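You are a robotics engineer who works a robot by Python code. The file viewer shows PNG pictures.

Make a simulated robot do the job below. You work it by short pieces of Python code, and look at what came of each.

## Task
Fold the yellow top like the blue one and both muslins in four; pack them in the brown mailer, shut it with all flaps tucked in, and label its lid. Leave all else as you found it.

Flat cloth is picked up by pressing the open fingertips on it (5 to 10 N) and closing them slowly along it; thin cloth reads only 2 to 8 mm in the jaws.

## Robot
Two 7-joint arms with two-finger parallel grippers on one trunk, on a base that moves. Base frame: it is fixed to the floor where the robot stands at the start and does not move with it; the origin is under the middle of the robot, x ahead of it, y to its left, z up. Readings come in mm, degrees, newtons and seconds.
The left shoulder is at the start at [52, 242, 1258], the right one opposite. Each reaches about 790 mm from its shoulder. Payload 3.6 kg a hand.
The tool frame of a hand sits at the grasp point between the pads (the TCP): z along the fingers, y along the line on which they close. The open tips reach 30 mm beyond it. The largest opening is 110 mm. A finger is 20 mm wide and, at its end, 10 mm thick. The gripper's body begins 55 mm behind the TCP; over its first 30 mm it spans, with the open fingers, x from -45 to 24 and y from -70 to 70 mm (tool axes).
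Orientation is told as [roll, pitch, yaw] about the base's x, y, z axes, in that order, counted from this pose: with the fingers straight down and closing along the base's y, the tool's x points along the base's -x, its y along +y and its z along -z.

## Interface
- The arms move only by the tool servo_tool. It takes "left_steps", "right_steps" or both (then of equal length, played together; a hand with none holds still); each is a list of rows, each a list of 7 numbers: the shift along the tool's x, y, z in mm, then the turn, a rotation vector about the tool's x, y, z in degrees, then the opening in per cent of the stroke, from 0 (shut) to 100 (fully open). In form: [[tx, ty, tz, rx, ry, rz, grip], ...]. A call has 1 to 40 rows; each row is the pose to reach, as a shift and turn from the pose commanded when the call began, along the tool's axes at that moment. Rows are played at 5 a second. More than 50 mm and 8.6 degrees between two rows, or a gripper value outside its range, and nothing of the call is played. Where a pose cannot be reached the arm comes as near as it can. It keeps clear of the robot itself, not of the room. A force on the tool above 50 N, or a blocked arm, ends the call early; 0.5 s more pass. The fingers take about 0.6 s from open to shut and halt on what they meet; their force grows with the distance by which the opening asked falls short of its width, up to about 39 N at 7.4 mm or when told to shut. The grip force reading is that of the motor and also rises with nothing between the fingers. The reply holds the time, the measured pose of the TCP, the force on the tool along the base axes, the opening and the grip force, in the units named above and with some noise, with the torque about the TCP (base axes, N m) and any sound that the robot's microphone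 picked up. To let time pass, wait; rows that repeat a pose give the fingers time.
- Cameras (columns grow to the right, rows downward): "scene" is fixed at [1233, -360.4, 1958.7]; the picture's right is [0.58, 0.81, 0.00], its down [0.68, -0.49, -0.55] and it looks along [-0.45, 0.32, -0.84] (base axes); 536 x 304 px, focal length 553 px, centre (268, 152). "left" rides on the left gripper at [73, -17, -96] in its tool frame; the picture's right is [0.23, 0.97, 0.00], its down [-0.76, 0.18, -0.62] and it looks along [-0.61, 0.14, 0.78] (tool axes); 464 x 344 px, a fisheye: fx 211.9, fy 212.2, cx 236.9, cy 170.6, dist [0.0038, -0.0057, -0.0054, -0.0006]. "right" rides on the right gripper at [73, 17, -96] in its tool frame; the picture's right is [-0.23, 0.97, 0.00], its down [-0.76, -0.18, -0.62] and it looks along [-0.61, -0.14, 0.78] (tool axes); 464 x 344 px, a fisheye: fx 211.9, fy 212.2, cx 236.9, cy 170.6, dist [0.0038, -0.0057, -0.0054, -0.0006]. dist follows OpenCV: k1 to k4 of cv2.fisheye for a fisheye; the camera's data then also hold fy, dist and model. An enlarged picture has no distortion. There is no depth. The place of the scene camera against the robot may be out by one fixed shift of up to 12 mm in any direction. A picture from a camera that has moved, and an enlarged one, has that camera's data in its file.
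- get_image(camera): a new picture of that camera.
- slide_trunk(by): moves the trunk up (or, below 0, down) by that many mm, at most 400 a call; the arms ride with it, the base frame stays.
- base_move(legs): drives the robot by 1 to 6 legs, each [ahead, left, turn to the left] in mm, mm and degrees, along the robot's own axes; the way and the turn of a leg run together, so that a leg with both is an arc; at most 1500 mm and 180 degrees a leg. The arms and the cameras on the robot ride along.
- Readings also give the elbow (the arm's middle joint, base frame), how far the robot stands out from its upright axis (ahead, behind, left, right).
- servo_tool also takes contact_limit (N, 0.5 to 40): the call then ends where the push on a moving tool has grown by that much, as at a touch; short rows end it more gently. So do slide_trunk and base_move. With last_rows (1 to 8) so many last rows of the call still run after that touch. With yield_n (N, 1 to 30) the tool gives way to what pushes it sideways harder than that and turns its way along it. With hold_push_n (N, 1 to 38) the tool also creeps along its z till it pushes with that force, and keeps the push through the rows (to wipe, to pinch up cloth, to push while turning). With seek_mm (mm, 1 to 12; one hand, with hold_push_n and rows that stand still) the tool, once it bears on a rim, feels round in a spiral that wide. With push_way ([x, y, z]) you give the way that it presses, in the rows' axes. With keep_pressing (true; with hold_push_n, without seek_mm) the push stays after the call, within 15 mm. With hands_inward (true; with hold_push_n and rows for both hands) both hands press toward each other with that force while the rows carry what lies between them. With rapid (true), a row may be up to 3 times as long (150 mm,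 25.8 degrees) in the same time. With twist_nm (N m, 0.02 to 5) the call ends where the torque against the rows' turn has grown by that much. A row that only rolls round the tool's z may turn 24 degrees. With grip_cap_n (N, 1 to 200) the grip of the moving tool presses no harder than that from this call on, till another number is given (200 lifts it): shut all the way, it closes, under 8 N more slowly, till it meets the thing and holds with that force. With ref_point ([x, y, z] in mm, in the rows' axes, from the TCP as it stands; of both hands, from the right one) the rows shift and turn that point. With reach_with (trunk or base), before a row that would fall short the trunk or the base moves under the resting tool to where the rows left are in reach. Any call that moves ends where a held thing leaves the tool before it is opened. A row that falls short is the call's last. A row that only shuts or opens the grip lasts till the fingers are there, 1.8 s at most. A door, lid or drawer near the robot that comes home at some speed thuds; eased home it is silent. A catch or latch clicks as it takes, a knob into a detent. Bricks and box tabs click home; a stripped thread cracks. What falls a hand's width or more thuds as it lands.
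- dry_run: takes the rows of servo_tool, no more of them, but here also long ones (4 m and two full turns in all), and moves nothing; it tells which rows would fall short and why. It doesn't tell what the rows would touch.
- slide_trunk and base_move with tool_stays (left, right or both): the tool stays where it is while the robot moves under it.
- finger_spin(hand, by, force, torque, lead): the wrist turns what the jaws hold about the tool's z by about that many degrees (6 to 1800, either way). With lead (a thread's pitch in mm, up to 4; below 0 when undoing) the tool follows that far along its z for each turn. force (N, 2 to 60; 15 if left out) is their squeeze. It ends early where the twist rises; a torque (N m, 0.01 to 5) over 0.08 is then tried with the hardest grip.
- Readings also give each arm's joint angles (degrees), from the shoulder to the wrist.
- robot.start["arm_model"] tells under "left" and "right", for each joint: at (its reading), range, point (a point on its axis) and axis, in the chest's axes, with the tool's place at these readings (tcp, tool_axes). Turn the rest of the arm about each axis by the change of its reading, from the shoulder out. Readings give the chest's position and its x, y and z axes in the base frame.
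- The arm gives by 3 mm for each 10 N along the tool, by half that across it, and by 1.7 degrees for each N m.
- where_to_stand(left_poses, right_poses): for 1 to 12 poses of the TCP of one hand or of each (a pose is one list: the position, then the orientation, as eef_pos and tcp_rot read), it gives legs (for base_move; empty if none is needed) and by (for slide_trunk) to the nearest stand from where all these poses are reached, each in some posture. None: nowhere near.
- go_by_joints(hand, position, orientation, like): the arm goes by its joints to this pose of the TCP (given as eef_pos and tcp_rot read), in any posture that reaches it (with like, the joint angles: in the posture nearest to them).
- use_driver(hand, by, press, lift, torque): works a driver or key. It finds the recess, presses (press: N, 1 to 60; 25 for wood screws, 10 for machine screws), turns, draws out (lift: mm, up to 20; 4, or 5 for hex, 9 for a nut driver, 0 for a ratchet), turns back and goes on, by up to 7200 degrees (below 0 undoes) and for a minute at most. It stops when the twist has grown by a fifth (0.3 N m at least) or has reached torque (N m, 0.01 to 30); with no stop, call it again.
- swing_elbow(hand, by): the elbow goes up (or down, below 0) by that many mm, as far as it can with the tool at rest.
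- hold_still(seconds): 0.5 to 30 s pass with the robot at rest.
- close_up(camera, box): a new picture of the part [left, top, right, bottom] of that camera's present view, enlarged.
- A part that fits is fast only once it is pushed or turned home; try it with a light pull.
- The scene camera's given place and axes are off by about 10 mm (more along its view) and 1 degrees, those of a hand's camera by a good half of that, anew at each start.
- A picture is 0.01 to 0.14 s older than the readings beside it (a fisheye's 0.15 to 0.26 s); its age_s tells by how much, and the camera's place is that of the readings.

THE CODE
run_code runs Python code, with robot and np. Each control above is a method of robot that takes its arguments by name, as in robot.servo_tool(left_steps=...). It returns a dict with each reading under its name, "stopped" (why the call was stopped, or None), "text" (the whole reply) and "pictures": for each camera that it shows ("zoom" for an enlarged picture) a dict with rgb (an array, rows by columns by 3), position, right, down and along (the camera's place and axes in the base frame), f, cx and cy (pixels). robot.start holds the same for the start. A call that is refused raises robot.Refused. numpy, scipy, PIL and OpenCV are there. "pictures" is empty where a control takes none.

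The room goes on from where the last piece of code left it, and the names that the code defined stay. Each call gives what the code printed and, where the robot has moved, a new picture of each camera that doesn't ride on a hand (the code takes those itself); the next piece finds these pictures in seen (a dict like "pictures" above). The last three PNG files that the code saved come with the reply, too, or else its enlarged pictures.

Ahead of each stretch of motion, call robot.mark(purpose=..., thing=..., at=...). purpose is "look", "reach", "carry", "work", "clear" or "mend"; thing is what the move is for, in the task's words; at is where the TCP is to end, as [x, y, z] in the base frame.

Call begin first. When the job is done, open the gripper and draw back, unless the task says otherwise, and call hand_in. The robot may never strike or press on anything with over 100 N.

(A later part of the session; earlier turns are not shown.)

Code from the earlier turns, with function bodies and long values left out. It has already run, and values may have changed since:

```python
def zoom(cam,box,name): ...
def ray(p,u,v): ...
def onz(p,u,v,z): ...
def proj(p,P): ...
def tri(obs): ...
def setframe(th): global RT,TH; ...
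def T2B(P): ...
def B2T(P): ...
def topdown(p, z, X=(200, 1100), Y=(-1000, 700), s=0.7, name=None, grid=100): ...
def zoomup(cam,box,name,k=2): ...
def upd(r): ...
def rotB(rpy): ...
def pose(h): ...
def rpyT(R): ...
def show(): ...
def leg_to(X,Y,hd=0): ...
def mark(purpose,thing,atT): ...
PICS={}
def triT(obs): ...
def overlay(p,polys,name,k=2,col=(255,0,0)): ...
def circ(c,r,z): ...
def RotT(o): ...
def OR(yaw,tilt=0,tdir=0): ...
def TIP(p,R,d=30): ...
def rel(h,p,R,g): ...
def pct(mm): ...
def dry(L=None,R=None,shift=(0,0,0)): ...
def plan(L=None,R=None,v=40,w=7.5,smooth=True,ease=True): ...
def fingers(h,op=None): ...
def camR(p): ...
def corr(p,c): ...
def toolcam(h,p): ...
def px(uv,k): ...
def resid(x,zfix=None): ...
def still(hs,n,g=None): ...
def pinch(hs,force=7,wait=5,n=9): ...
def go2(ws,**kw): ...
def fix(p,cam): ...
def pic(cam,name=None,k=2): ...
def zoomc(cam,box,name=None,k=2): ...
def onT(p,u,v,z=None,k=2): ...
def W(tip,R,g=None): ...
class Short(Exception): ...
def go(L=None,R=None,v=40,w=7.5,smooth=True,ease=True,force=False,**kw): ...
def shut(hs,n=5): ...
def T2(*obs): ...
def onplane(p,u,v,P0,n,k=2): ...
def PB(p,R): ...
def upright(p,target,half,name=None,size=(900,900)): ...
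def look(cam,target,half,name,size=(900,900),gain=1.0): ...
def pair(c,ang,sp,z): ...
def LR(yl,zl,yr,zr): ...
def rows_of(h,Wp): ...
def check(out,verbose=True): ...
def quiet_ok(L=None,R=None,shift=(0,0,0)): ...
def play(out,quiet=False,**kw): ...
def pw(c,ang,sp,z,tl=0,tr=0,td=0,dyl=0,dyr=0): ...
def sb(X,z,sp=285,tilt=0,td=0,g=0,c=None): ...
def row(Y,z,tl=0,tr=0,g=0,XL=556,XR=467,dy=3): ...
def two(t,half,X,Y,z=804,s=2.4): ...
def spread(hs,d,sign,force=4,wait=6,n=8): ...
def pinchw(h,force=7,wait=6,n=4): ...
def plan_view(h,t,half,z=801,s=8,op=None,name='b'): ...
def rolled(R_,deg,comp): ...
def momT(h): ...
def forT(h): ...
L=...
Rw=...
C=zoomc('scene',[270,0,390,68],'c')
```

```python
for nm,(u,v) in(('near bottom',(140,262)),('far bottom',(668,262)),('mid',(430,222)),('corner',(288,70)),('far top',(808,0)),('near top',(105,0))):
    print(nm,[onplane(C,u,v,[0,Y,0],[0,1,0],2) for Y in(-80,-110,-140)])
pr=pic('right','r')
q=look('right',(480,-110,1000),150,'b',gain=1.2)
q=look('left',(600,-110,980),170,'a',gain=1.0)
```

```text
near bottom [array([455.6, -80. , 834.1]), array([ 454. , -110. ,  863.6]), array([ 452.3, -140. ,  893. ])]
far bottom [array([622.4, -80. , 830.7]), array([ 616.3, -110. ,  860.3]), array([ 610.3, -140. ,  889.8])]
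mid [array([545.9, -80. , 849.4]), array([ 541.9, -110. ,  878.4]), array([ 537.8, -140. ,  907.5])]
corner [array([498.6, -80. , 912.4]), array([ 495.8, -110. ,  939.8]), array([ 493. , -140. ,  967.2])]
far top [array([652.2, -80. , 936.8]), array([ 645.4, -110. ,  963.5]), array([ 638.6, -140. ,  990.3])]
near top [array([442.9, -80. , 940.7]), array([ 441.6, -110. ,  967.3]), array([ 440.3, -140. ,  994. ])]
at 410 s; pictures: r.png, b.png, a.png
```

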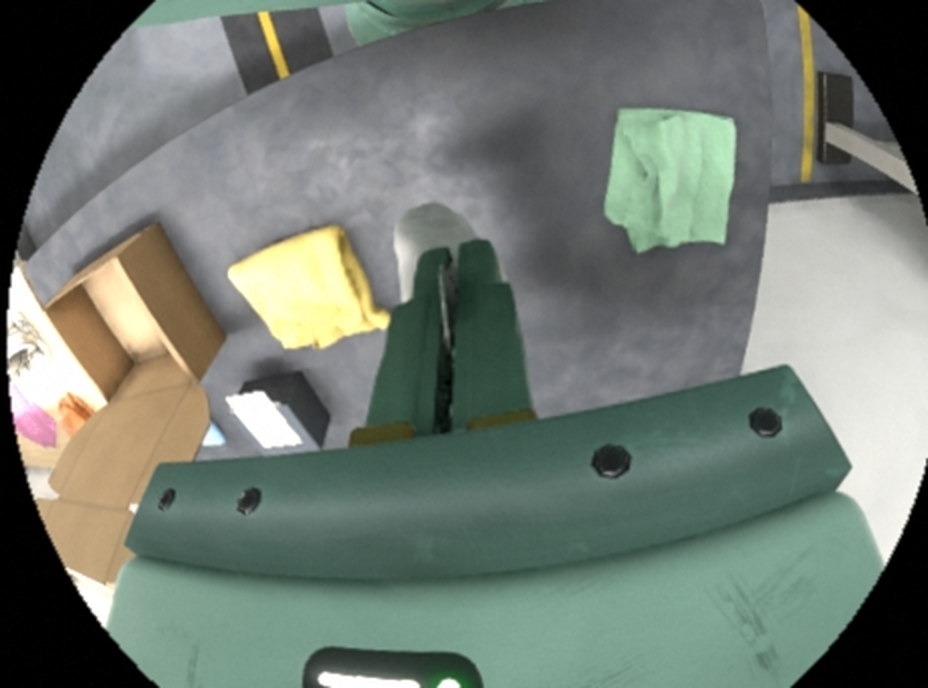

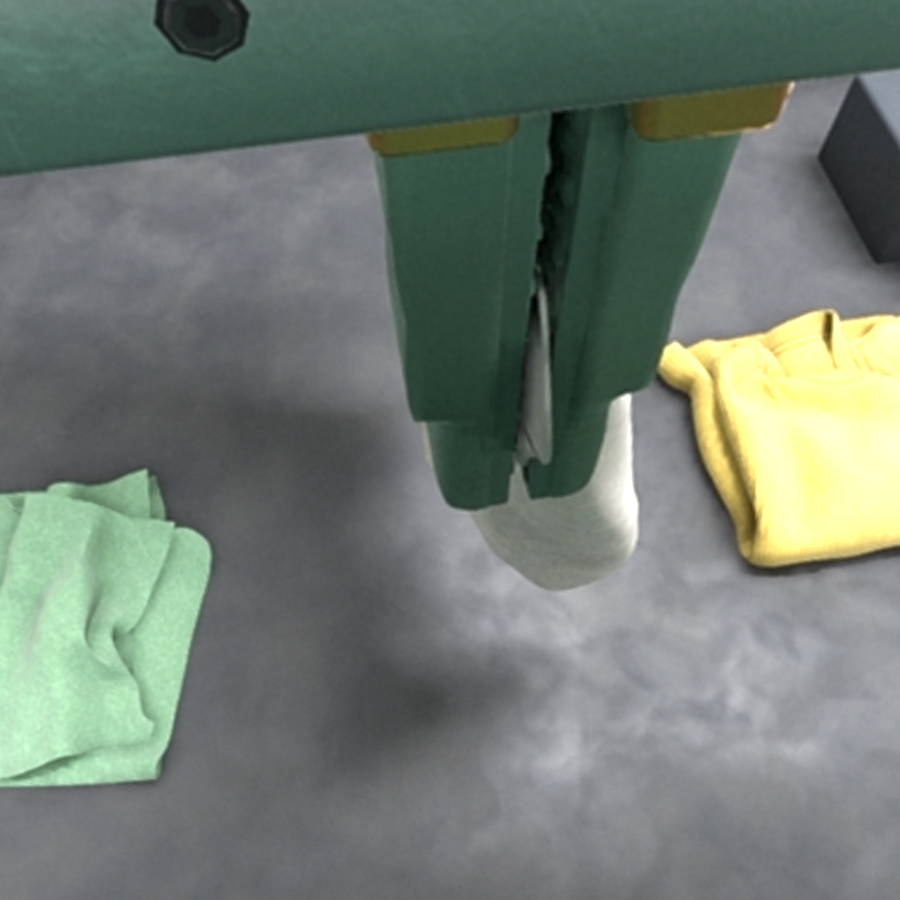

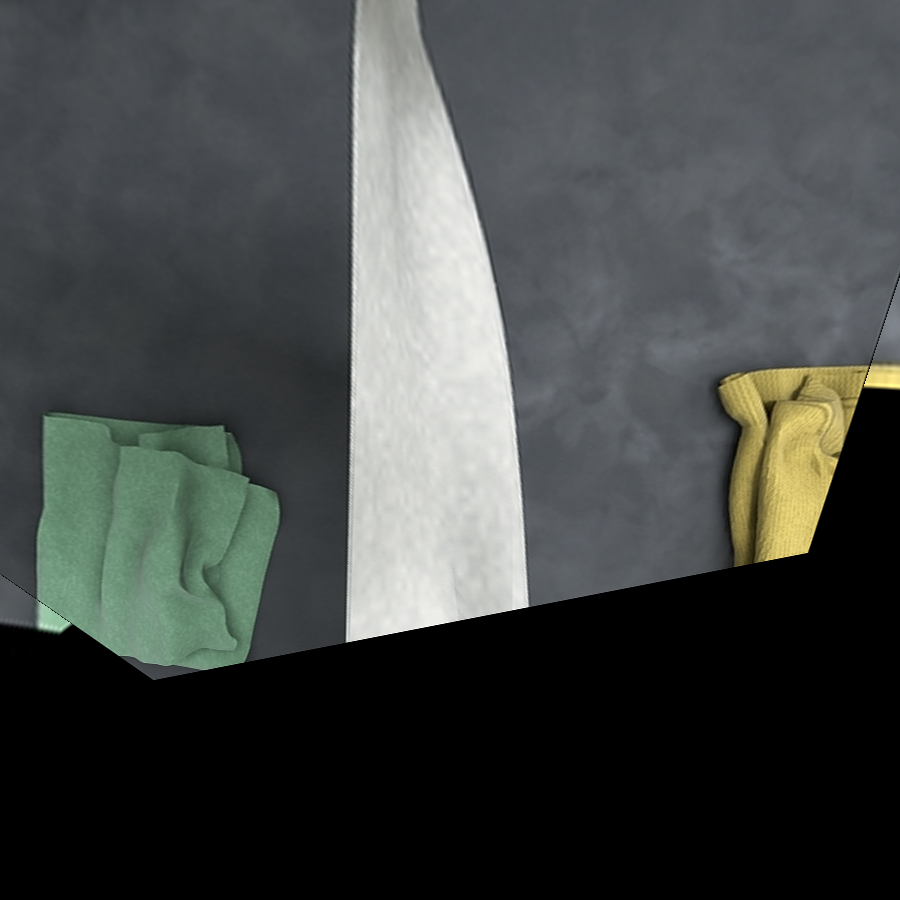

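```python
mark('carry','white muslin',[555,-275,1150])
go(L=[W([703,-278,1120],OR(0,5,0),0)],R=[W([409,-275,1125],OR(0),0)],v=22)
```

```text
DRY: left hand would fall short: row 5, 6, 7, 8, 9 (row 5: joint 2, 7 at its end (1 is at the shoulder); short by 12.0 mm and 0.0 degrees; no clear posture reaches the last pose from here; it does with the base 71.0 mm ahead and -71.0 to the left; it does with the tool turned by [6.0, -29.0, -2.0] degrees about the base axes; with reach_with the robot looks for a place from which the rows are in reach) (of 9 rows)
Traceback (most recent call last):
  File "code168", line 2, in <module>
    go(L=[W([703,-278,1120],OR(0,5,0),0)],R=[W([409,-275,1125],OR(0),0)],v=22)
    ~~^^^^^^^^^^^^^^^^^^^^^^^^^^^^^^^^^^^^^^^^^^^^^^^^^^^^^^^^^^^^^^^^^^^^^^^^
  File "code31", line 12, in go
    if not force and not check(out): raise Short()
                                     ^^^^^^^^^^^^^
Short
at 410 s; pictures: scene
```

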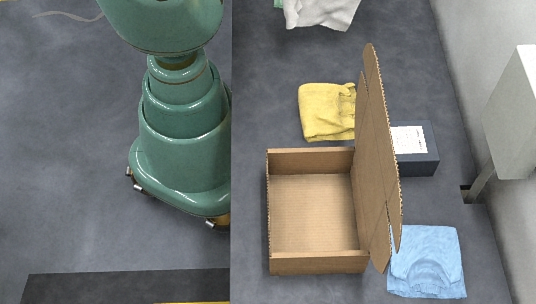

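```python
for Yt in(-240,-260,-280):
  for yw,tl in((10,10),(20,15),(25,22)):
    print(Yt,yw,tl,quiet_ok(L=[W([703,Yt,1120],OR(yw,tl,-65),0)],R=[W([409,Yt,1125],OR(0),0)],shift=(0,-63,0))[:120])
```

```text
-240 10 10 ok
-240 20 15 ok
-240 25 22 ok
-260 10 10 ok
-260 20 15 ok
-260 25 22 ok
-280 10 10 ok
-280 20 15 ok
-280 25 22 ok
at 410 s; pictures: scene
```

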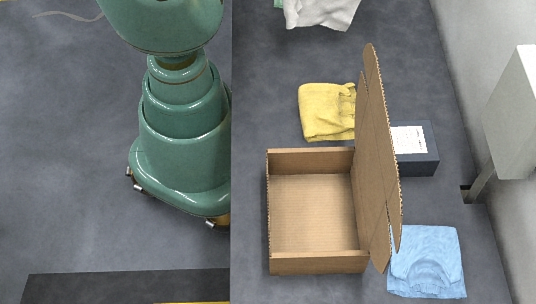

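```python
mark('carry','white muslin',[555,-275,1150])
upd(robot.base_move(legs=[leg_to(137,-163)]))
go(L=[W([703,-278,1120],OR(10,10,-65),0)],R=[W([409,-275,1125],OR(0),0)],v=22)
C=zoomc('scene',[240,0,440,113],'c')
```

```text
left [ 700.2 -273.1 1149. ] [-9.5 -2.6 10.1] F [-0.2 -0.3 -0.5] open 1.7 gf 15.8
right [ 409.1 -274.7 1155.3] [-0.1  0.   0. ] F [ 0.6 -0.1 -0.2] open 2.0 gf 25.1
base [ 140. -157.] 0.0 chest [ 172. -160. 1261.] stop None t 414.1
at 415 s; pictures: scene, c.png
```

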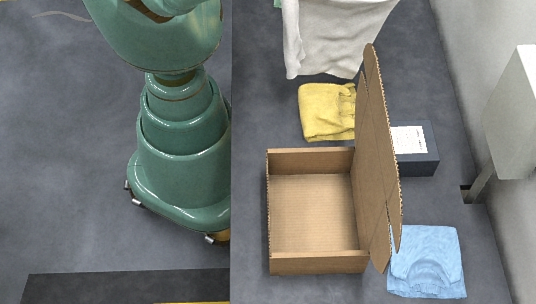

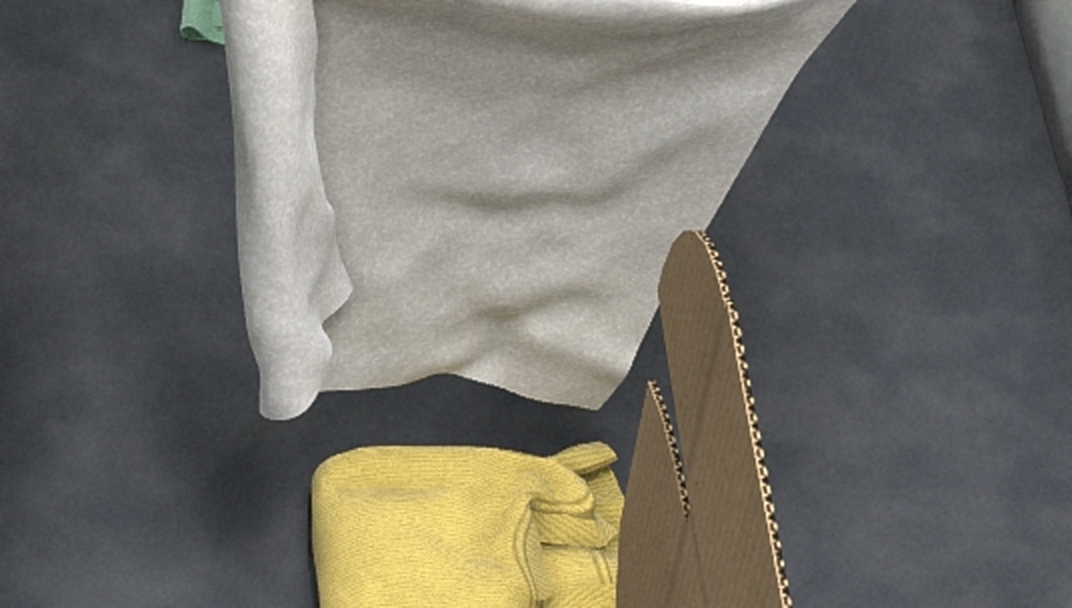

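```python
L=[W([712,-220,1190],OR(8,12,-30),0),W([725,-150,1275],OR(5,20,0),0),W([725,-150,1277],OR(5,20,0),0),W([725,-150,1280],OR(5,20,0),0)]
Rw=[W([480,-230,1060],OR(0,15,0),0),W([645,-155,1005],OR(0,42,0),0),W([645,-155,1004],OR(0,43,0),pct(45)),W([575,-150,1000],OR(0,50,0),pct(55))]
print([np.linalg.norm((l[0]+RotT(l[1])[:,2]*30)-(r[0]+RotT(r[1])[:,2]*30)).round() for l,r in zip(L,Rw)])
out=plan(L,Rw,v=[28,28,1,25]); print([np.linalg.norm((l[0]+l[1][:,2]*30)-(r[0]+r[1][:,2]*30)).round() for l,r in zip(out['left'],out['right'])]); print(check(out))
```

```text
[np.float64(266.0), np.float64(282.0), np.float64(285.0), np.float64(318.0)]
[np.float64(287.0), np.float64(277.0), np.float64(271.0), np.float64(267.0), np.float64(264.0), np.float64(261.0), np.float64(260.0), np.float64(264.0), np.float64(270.0), np.float64(277.0), np.float64(281.0), np.float64(283.0), np.float64(284.0), np.float64(286.0), np.float64(294.0), np.float64(308.0), np.float64(318.0)]
True
at 416 s; pictures: scene
```

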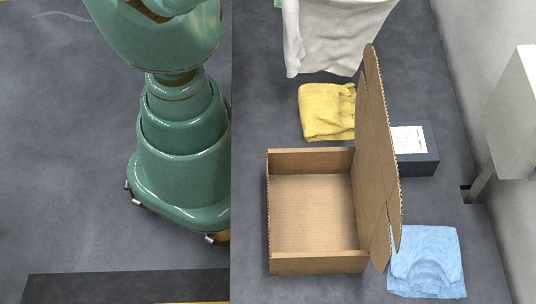

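```python
L=[W([712,-220,1230],OR(8,12,-30),0),W([725,-150,1285],OR(5,20,0),0),W([725,-150,1286],OR(5,20,0),0),W([725,-150,1288],OR(5,20,0),0)]
Rw=[W([475,-225,1112],OR(0,15,0),0),W([645,-155,1015],OR(0,42,0),0),W([645,-155,1014],OR(0,43,0),pct(45)),W([575,-150,1000],OR(0,50,0),pct(55))]
mark('mend','white muslin: change the right grip to a true corner',Rw[-1][0])
go(L=L,R=Rw,v=[28,28,0.7,25])
pr=pic('right','r'); pl=pic('left','l')
C=zoomc('scene',[320,0,440,68],'c')
```

```text
left [ 715.  -149.8 1315.9] [ -2.  -19.8   5.7] F [-0.  -0.1  0. ] open 1.7 gf 15.1
right [ 551.1 -149.3 1019.7] [  0.5 -50.2  -0.2] F [-1.2  1.1  0.4] open 53.8 gf 0.0
base [ 140. -157.] 0.0 chest [ 171. -160. 1262.] stop None t 420.3
at 422 s; pictures: scene, r.png, l.png, c.png
```

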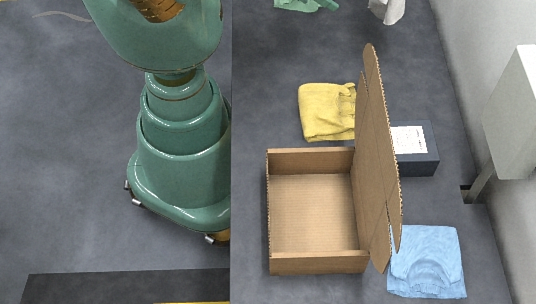

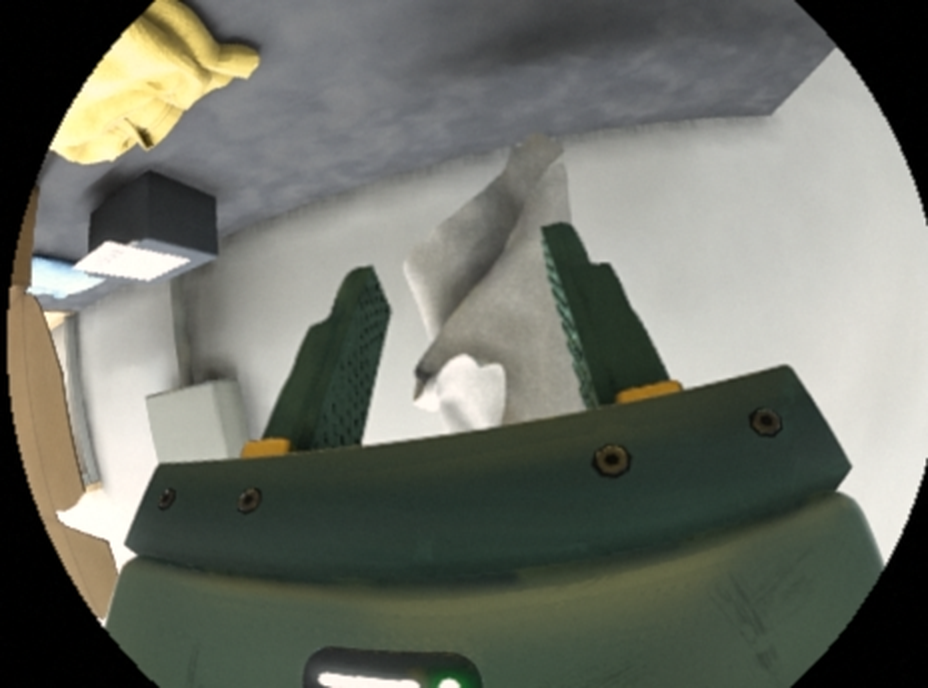

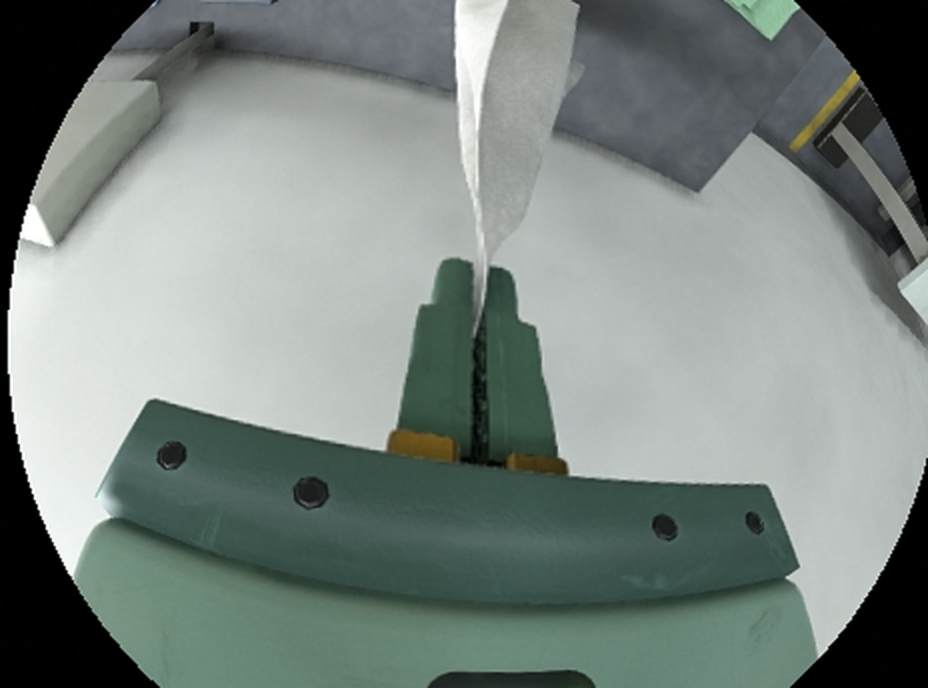

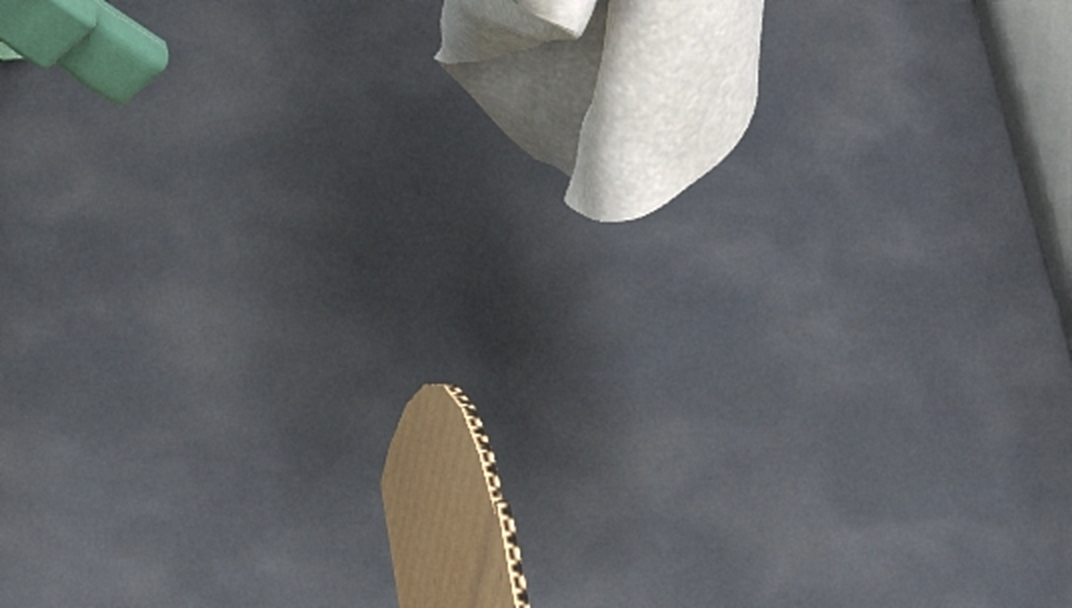

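```python
q=look('right',(715,-160,985),120,'a',gain=1.1)
A1=PICS['a']
q=look('right',(690,-170,1030),50,'b',gain=1.0)
B1=PICS['b']
C=zoomc('scene',[355,0,420,37],'c')
```

```text
at 423 s; pictures: a.png, b.png, c.png
```

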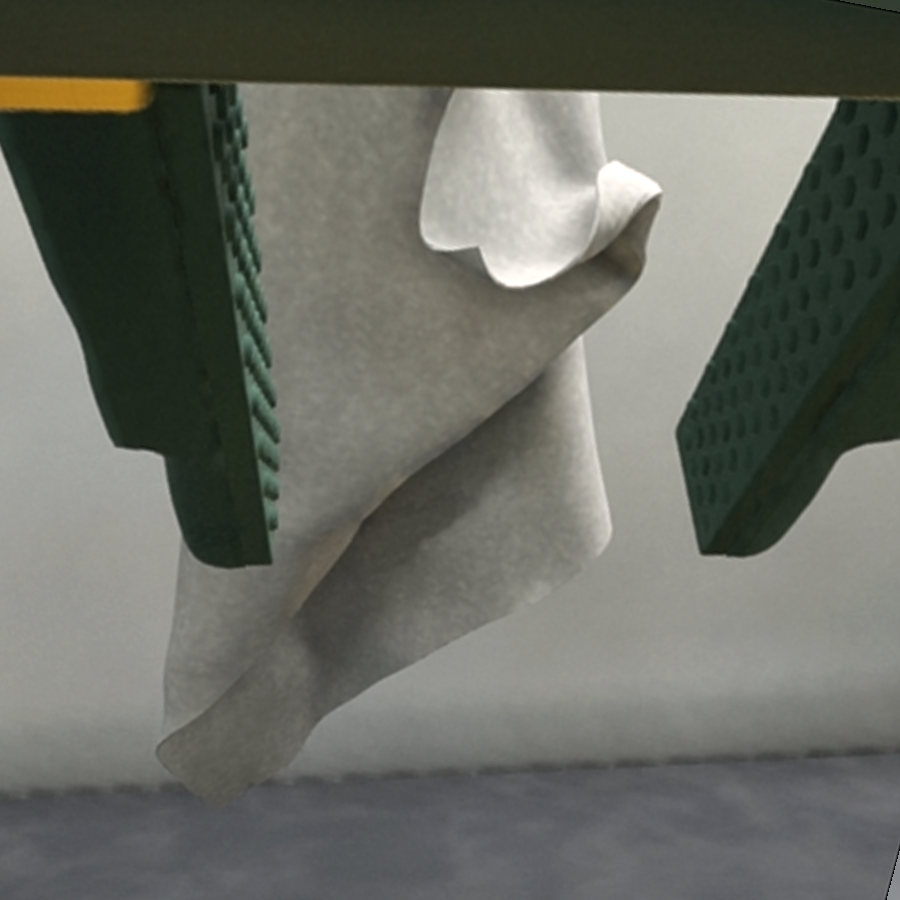

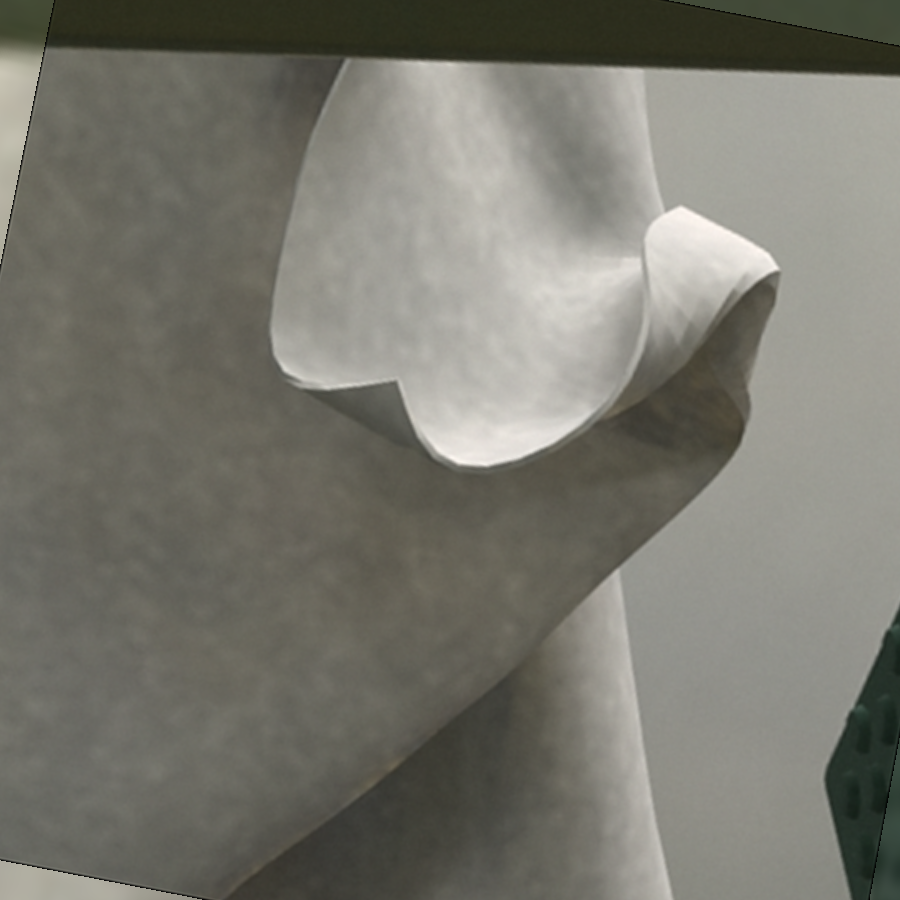

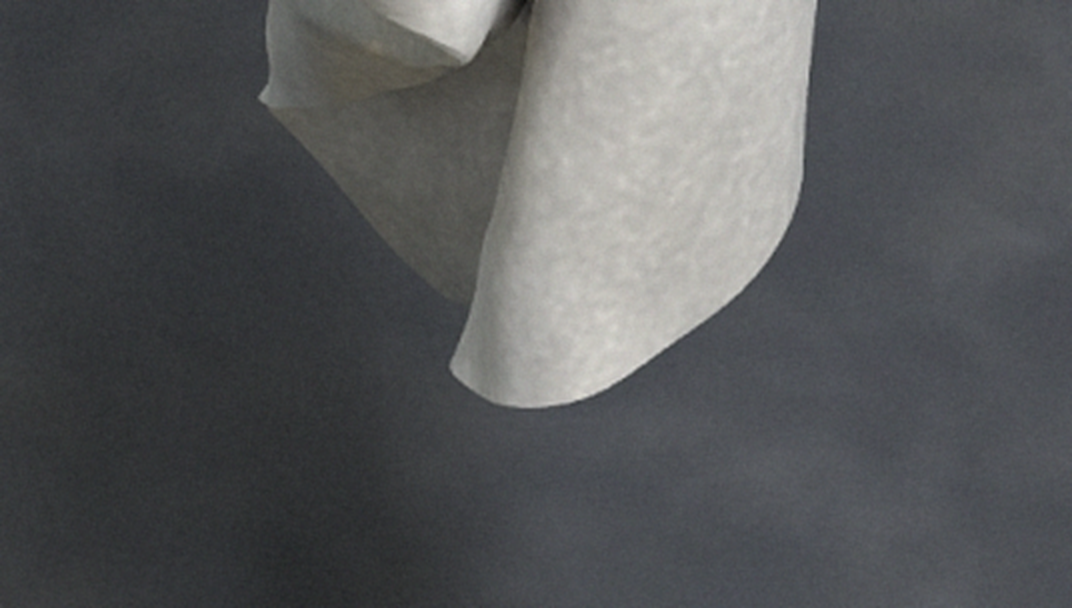

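```python
print(onplane(B1,398,381,[690,0,0],[1,0,0],1))
Rc=OR(0,50,0)
mark('reach','white muslin: corner',TIP([690,-165,1030],Rc))
go(R=[W([605,-172,1026],Rc,pct(55))],v=20)
q=look('right',(680,-168,1035),50,'b',gain=1.0); B2=PICS['b']
```

```text
[ 690.  -164.2 1037.6]
left [ 715.1 -149.7 1315.8] [ -2.1 -19.8   5.7] F [ 0.2 -0.1 -0.2] open 1.7 gf 16.0
right [ 582.5 -171.6 1045.8] [ -0.3 -49.7   0.4] F [-0.9  1.  -0.3] open 53.8 gf 0.0
base [ 140. -157.] 0.0 chest [ 171. -160. 1262.] stop None t 424.7
at 425 s; pictures: scene, b.png
```

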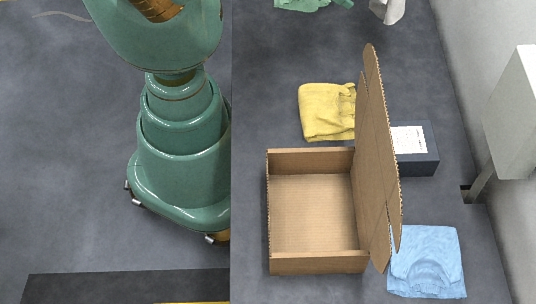

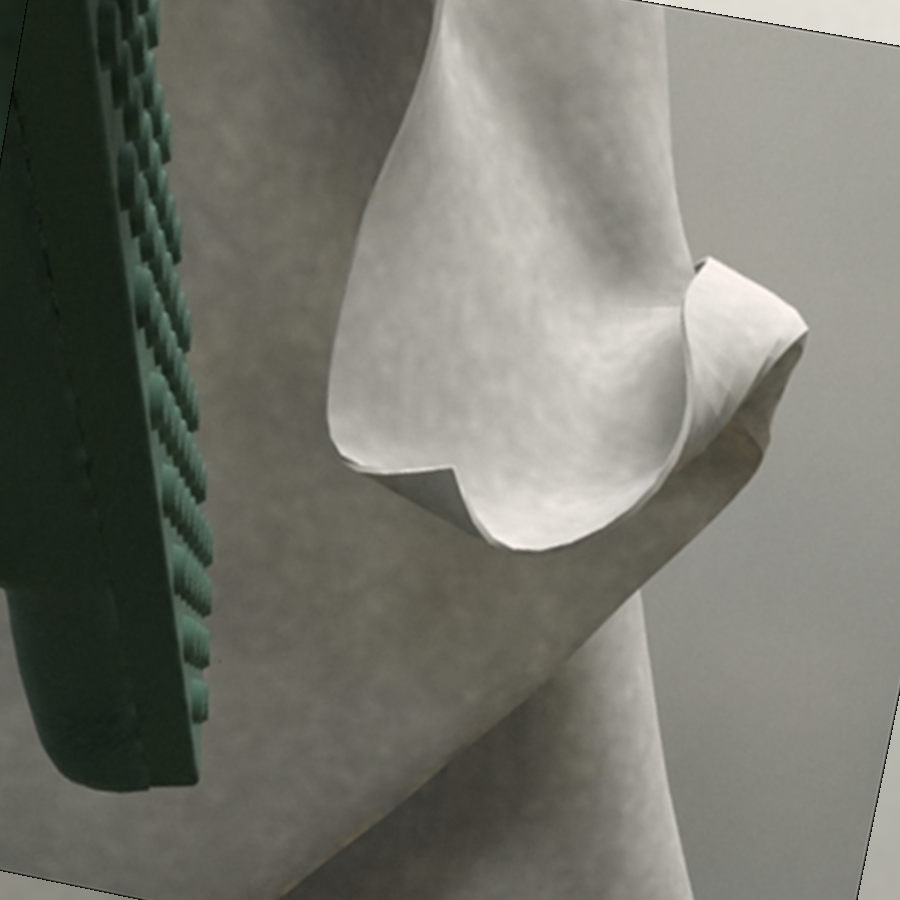

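```python
for nm,a_,b_ in(('tip',(398,381),(453,468)),('leftbend',(285,374),(342,457)),('leftmost',(272,330),(328,415)),('bottom',(480,470),(532,550)),('crease1',(681,207),(709,258)),('crease2',(779,271),(807,331)),('topedge',(312,130),(365,215))):
    print(nm,T2((B1,*a_,1),(B2,*b_,1)))
```

```text
tip (array([ 669.1, -164.5, 1035.4]), array([3.3, 3.3]))
leftbend (array([ 674.7, -153.2, 1036.2]), array([3.1, 3.1]))
leftmost (array([ 675.1, -151.7, 1040.8]), array([3.1, 3.1]))
bottom (array([ 668.5, -172.8, 1026.6]), array([3.3, 3.3]))
crease1 (array([ 689.6, -197.6, 1056.9]), array([1.4, 1.4]))
crease2 (array([ 677.9, -205.9, 1048.8]), array([1.7, 1.7]))
topedge (array([ 680.6, -156.2, 1062.4]), array([2.9, 2.9]))
at 425 s; pictures: none, as the robot has not moved
```

```python
go(R=[W([648,-160,1028],Rc,pct(46))],v=15)
q=look('right',(672,-165,1035),45,'b',gain=1.0); B3=PICS['b']
q=look('left',(672,-165,1035),70,'a',gain=1.0)
```

```text
left [ 715.  -149.8 1315.9] [ -2.  -19.8   5.7] F [-0.  -0.1 -0.2] open 1.7 gf 15.3
right [ 625.1 -160.3 1047.3] [ -0.3 -50.3  -0.2] F [-1.8  0.6 -0.1] open 44.8 gf 0.0
base [ 140. -157.] 0.0 chest [ 171. -160. 1262.] stop None t 426.2
at 426 s; pictures: scene, b.png, a.png
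```

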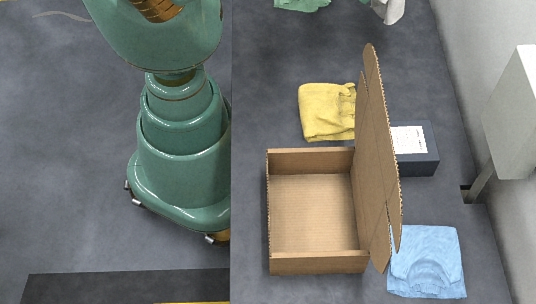

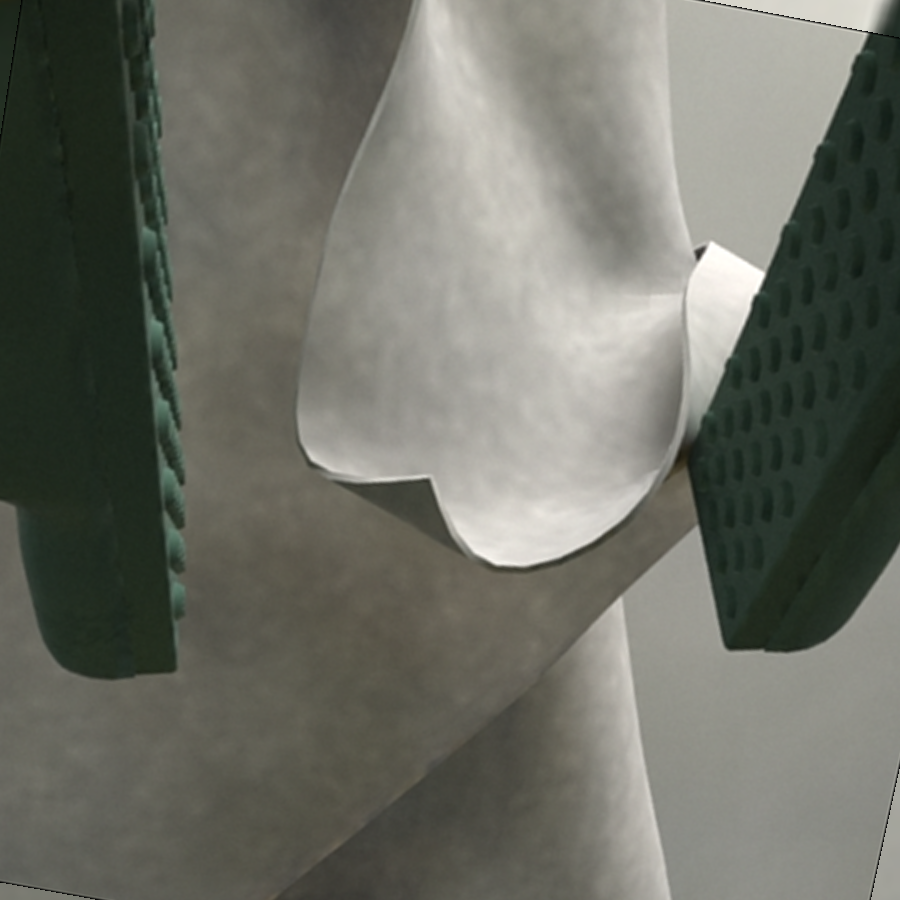

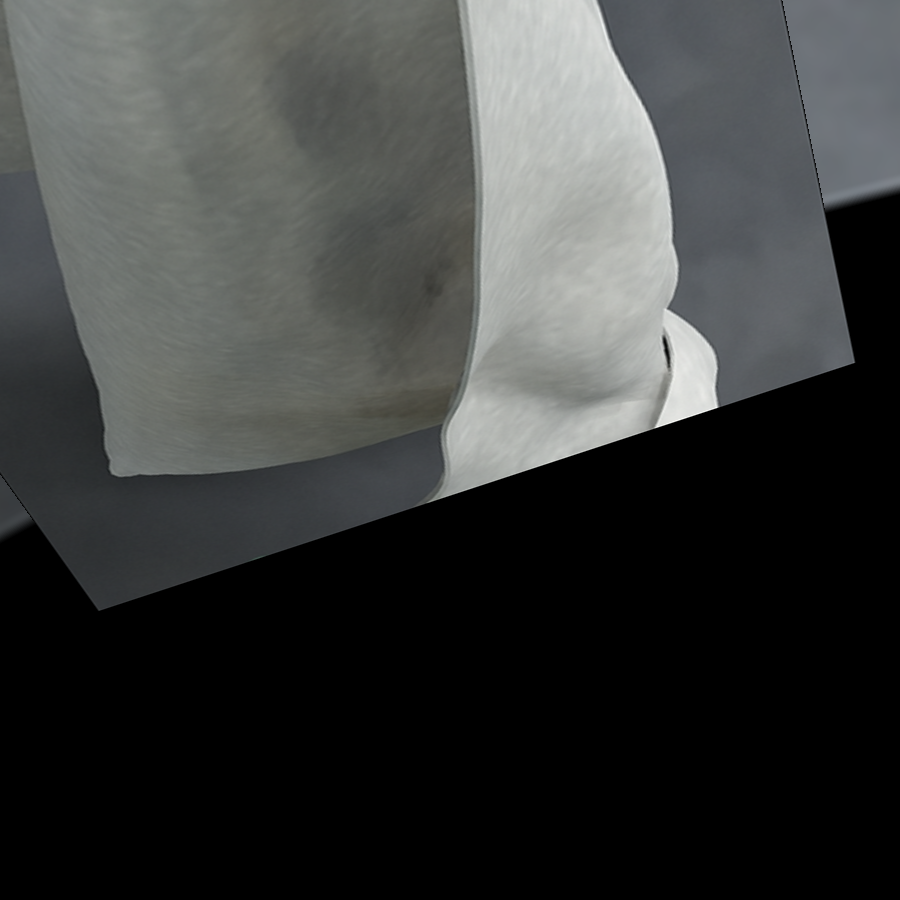

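```python
for nm,a_,b_,c_ in(('tip',(398,381),(453,468),(430,478)),('leftbend',(285,374),(342,457),(310,462)),('bottom',(480,470),(532,550),(510,568)),('crease1',(681,207),(709,258),(711,243)),('topedge',(312,130),(365,215),(335,213)),('ridge',(642,258),(683,307),(683,293))):
    print(nm,T2((B2,*b_,1),(B3,*c_,1)),T2((B1,*a_,1),(B3,*c_,1)))
```

```text
tip (array([ 715. , -170. , 1027.8]), array([1.9, 1.9])) (array([ 646.6, -158.9, 1035.8]), array([0.5, 0.5]))
leftbend (array([ 730.1, -155.8, 1028.1]), array([1.7, 1.7])) (array([ 653.2, -149.2, 1036.6]), array([0.6, 0.6]))
bottom (array([ 704.6, -178.7, 1018.2]), array([2.3, 2.3])) (array([ 647.9, -166.3, 1027.6]), array([0.2, 0.2]))
crease1 (array([ 702.3, -201.6, 1056.2]), array([0.3, 0.3])) (array([ 673.8, -192.2, 1055.6]), array([0.1, 0.1]))
topedge (array([ 750.3, -160.4, 1061.9]), array([1.4, 1.4])) (array([ 641.1, -150.5, 1057.6]), array([0.6, 0.6]))
ridge (array([ 704. , -198.7, 1050.1]), array([0.3, 0.3])) (array([ 672.2, -188.2, 1050.2]), array([0.7, 0.7]))
at 426 s; pictures: none, as the robot has not moved
```

```python
A=PICS['a']
print('crease1',T2((A,668,310,1),(B3,711,243,1)))
print('ridge',T2((A,660,400,1),(B3,683,293,1)))
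for c_ in((415,10),(335,213),(298,415),(310,462)):
    print('edge',c_,T2((A,443,440,1),(B3,*c_,1)),T2((A,425,503,1),(B3,*c_,1)))
q=look('right',(672,-165,1035),45,'b',gain=1.0); B4=PICS['b']
zoomc('left',[200,0,290,60],'a')
C=zoomc('scene',[345,0,410,37],'c')
```

```text
crease1 (array([ 689.5, -197.5, 1055.7]), array([0.1, 0.1]))
ridge (array([ 677.8, -193.8, 1050.5]), array([2.9, 2.9]))
edge (415, 10) (array([ 667.1, -162.9, 1077. ]), array([2., 2.])) (array([ 658.5, -161.1, 1075.7]), array([1.3, 1.3]))
edge (335, 213) (array([ 670.3, -159. , 1058.2]), array([5.4, 5.4])) (array([ 661.1, -157.3, 1057.9]), array([4.5, 4.5]))
edge (298, 415) (array([ 673.5, -157. , 1038.3]), array([7., 7.])) (array([ 663.5, -155.3, 1039.3]), array([5.9, 5.9]))
edge (310, 462) (array([ 674.3, -157.6, 1033.5]), array([6.4, 6.4])) (array([ 664.2, -155.8, 1034.8]), array([5.3, 5.3]))
at 426 s; pictures: b.png, a.png, c.png
```

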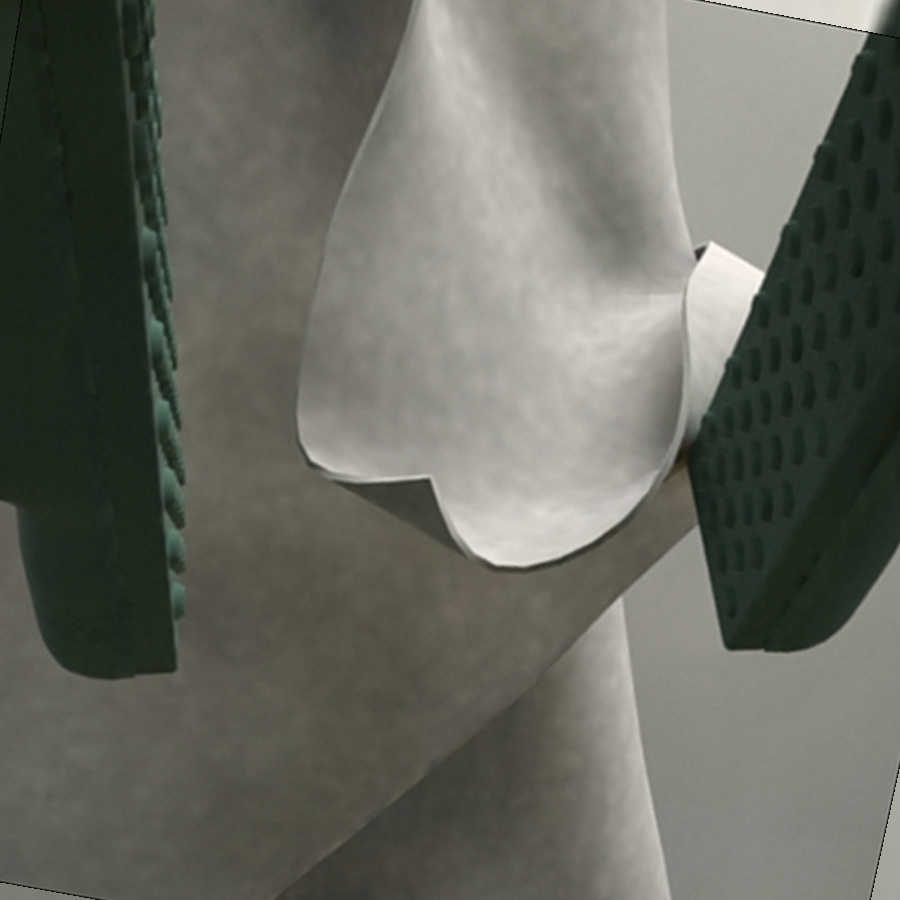

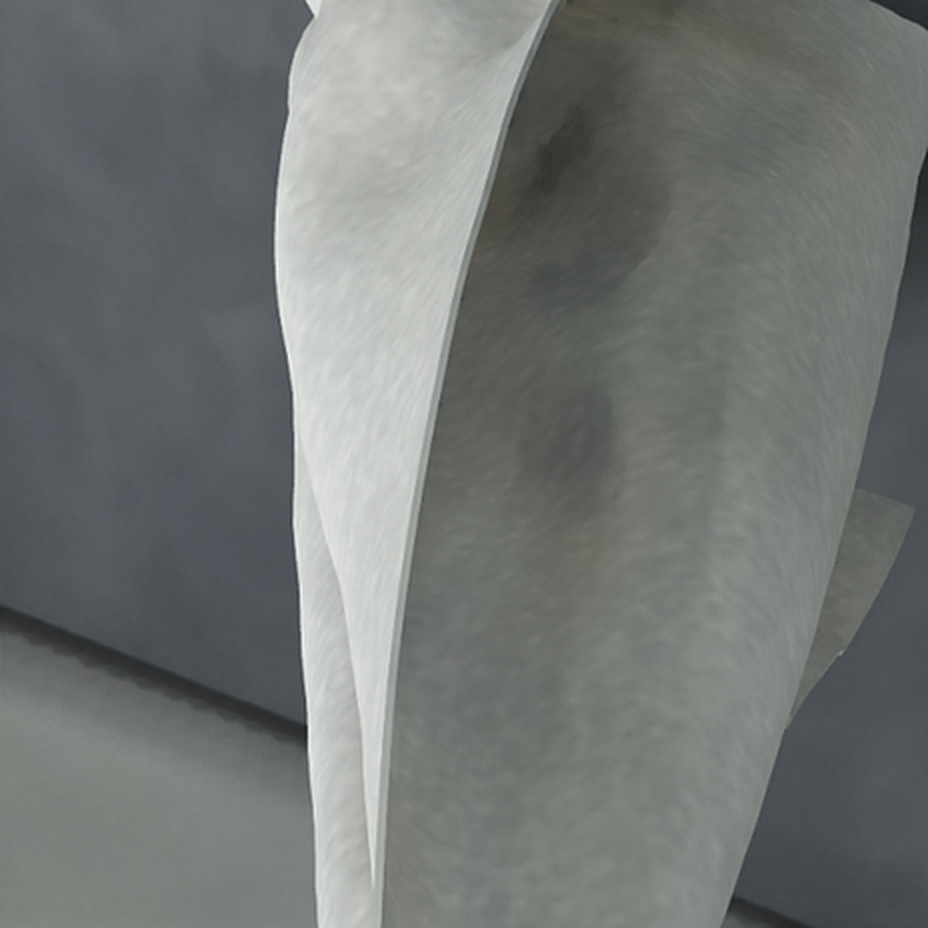

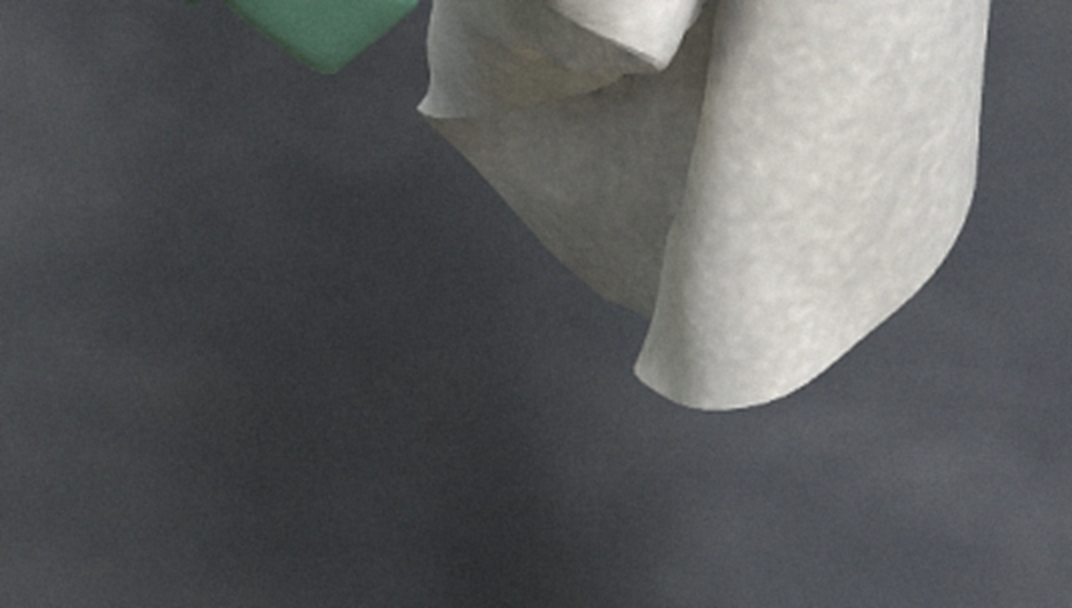

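```python
go(R=[W([662,-163,1024],Rc,pct(46)),W([673,-163,1022],Rc,pct(42))],v=8)
q=look('right',(660,-162,1033),45,'b',gain=1.0); B5=PICS['b']
C=zoomc('scene',[345,0,410,37],'c')
```

```text
left [ 714.9 -149.6 1316.2] [ -2.  -19.8   5.7] F [ 0.1 -0.4 -0.1] open 1.7 gf 15.5
right [ 649.8 -163.6 1040.4] [  0.5 -49.8  -0.4] F [-0.9  0.7  0. ] open 41.7 gf 0.0
base [ 140. -157.] 0.0 chest [ 172. -160. 1262.] stop None t 428.4
at 429 s; pictures: scene, b.png, c.png
```

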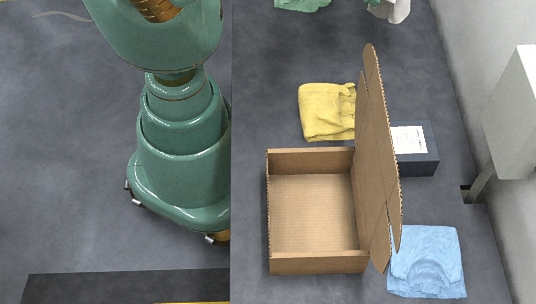

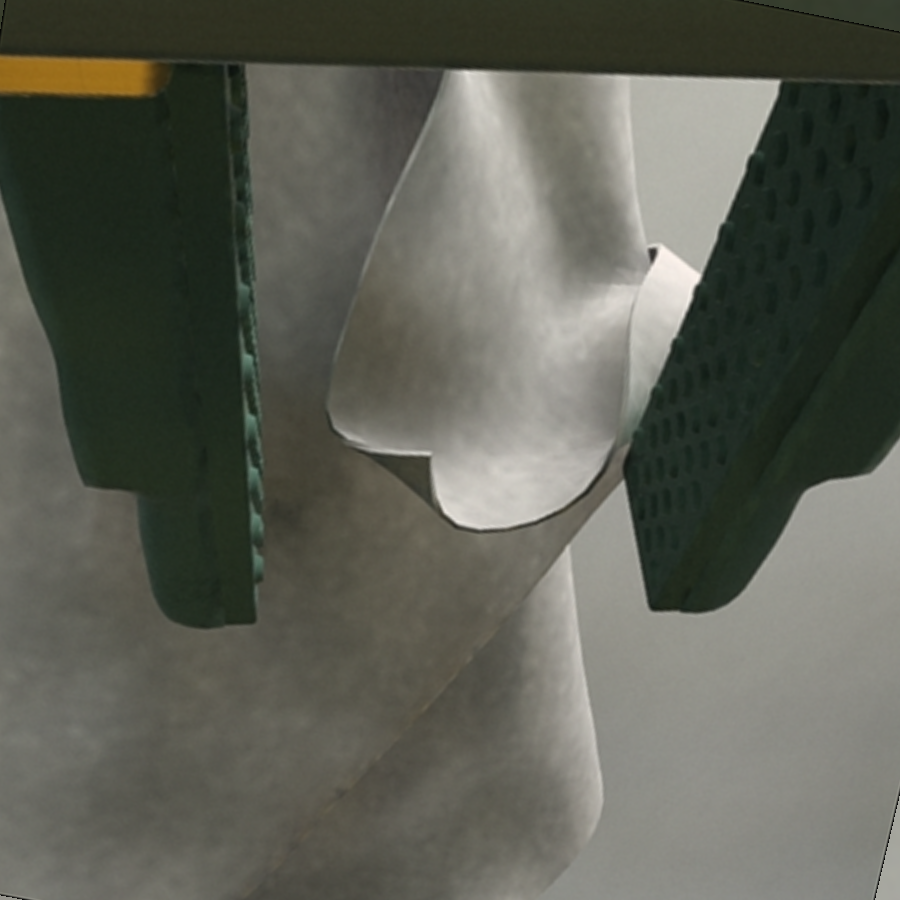

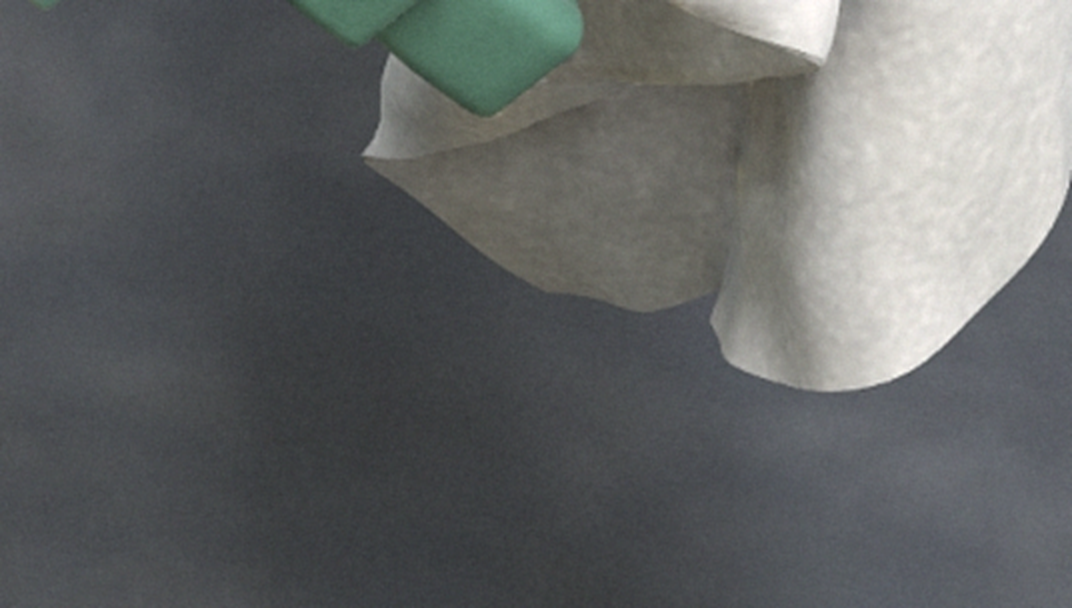

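```python
q=look('left',(675,-165,1035),60,'a',gain=1.0); A=PICS['a']
q=look('right',(660,-162,1033),45,'b',gain=1.0); B5=PICS['b']
```

```text
at 429 s; pictures: a.png, b.png
```

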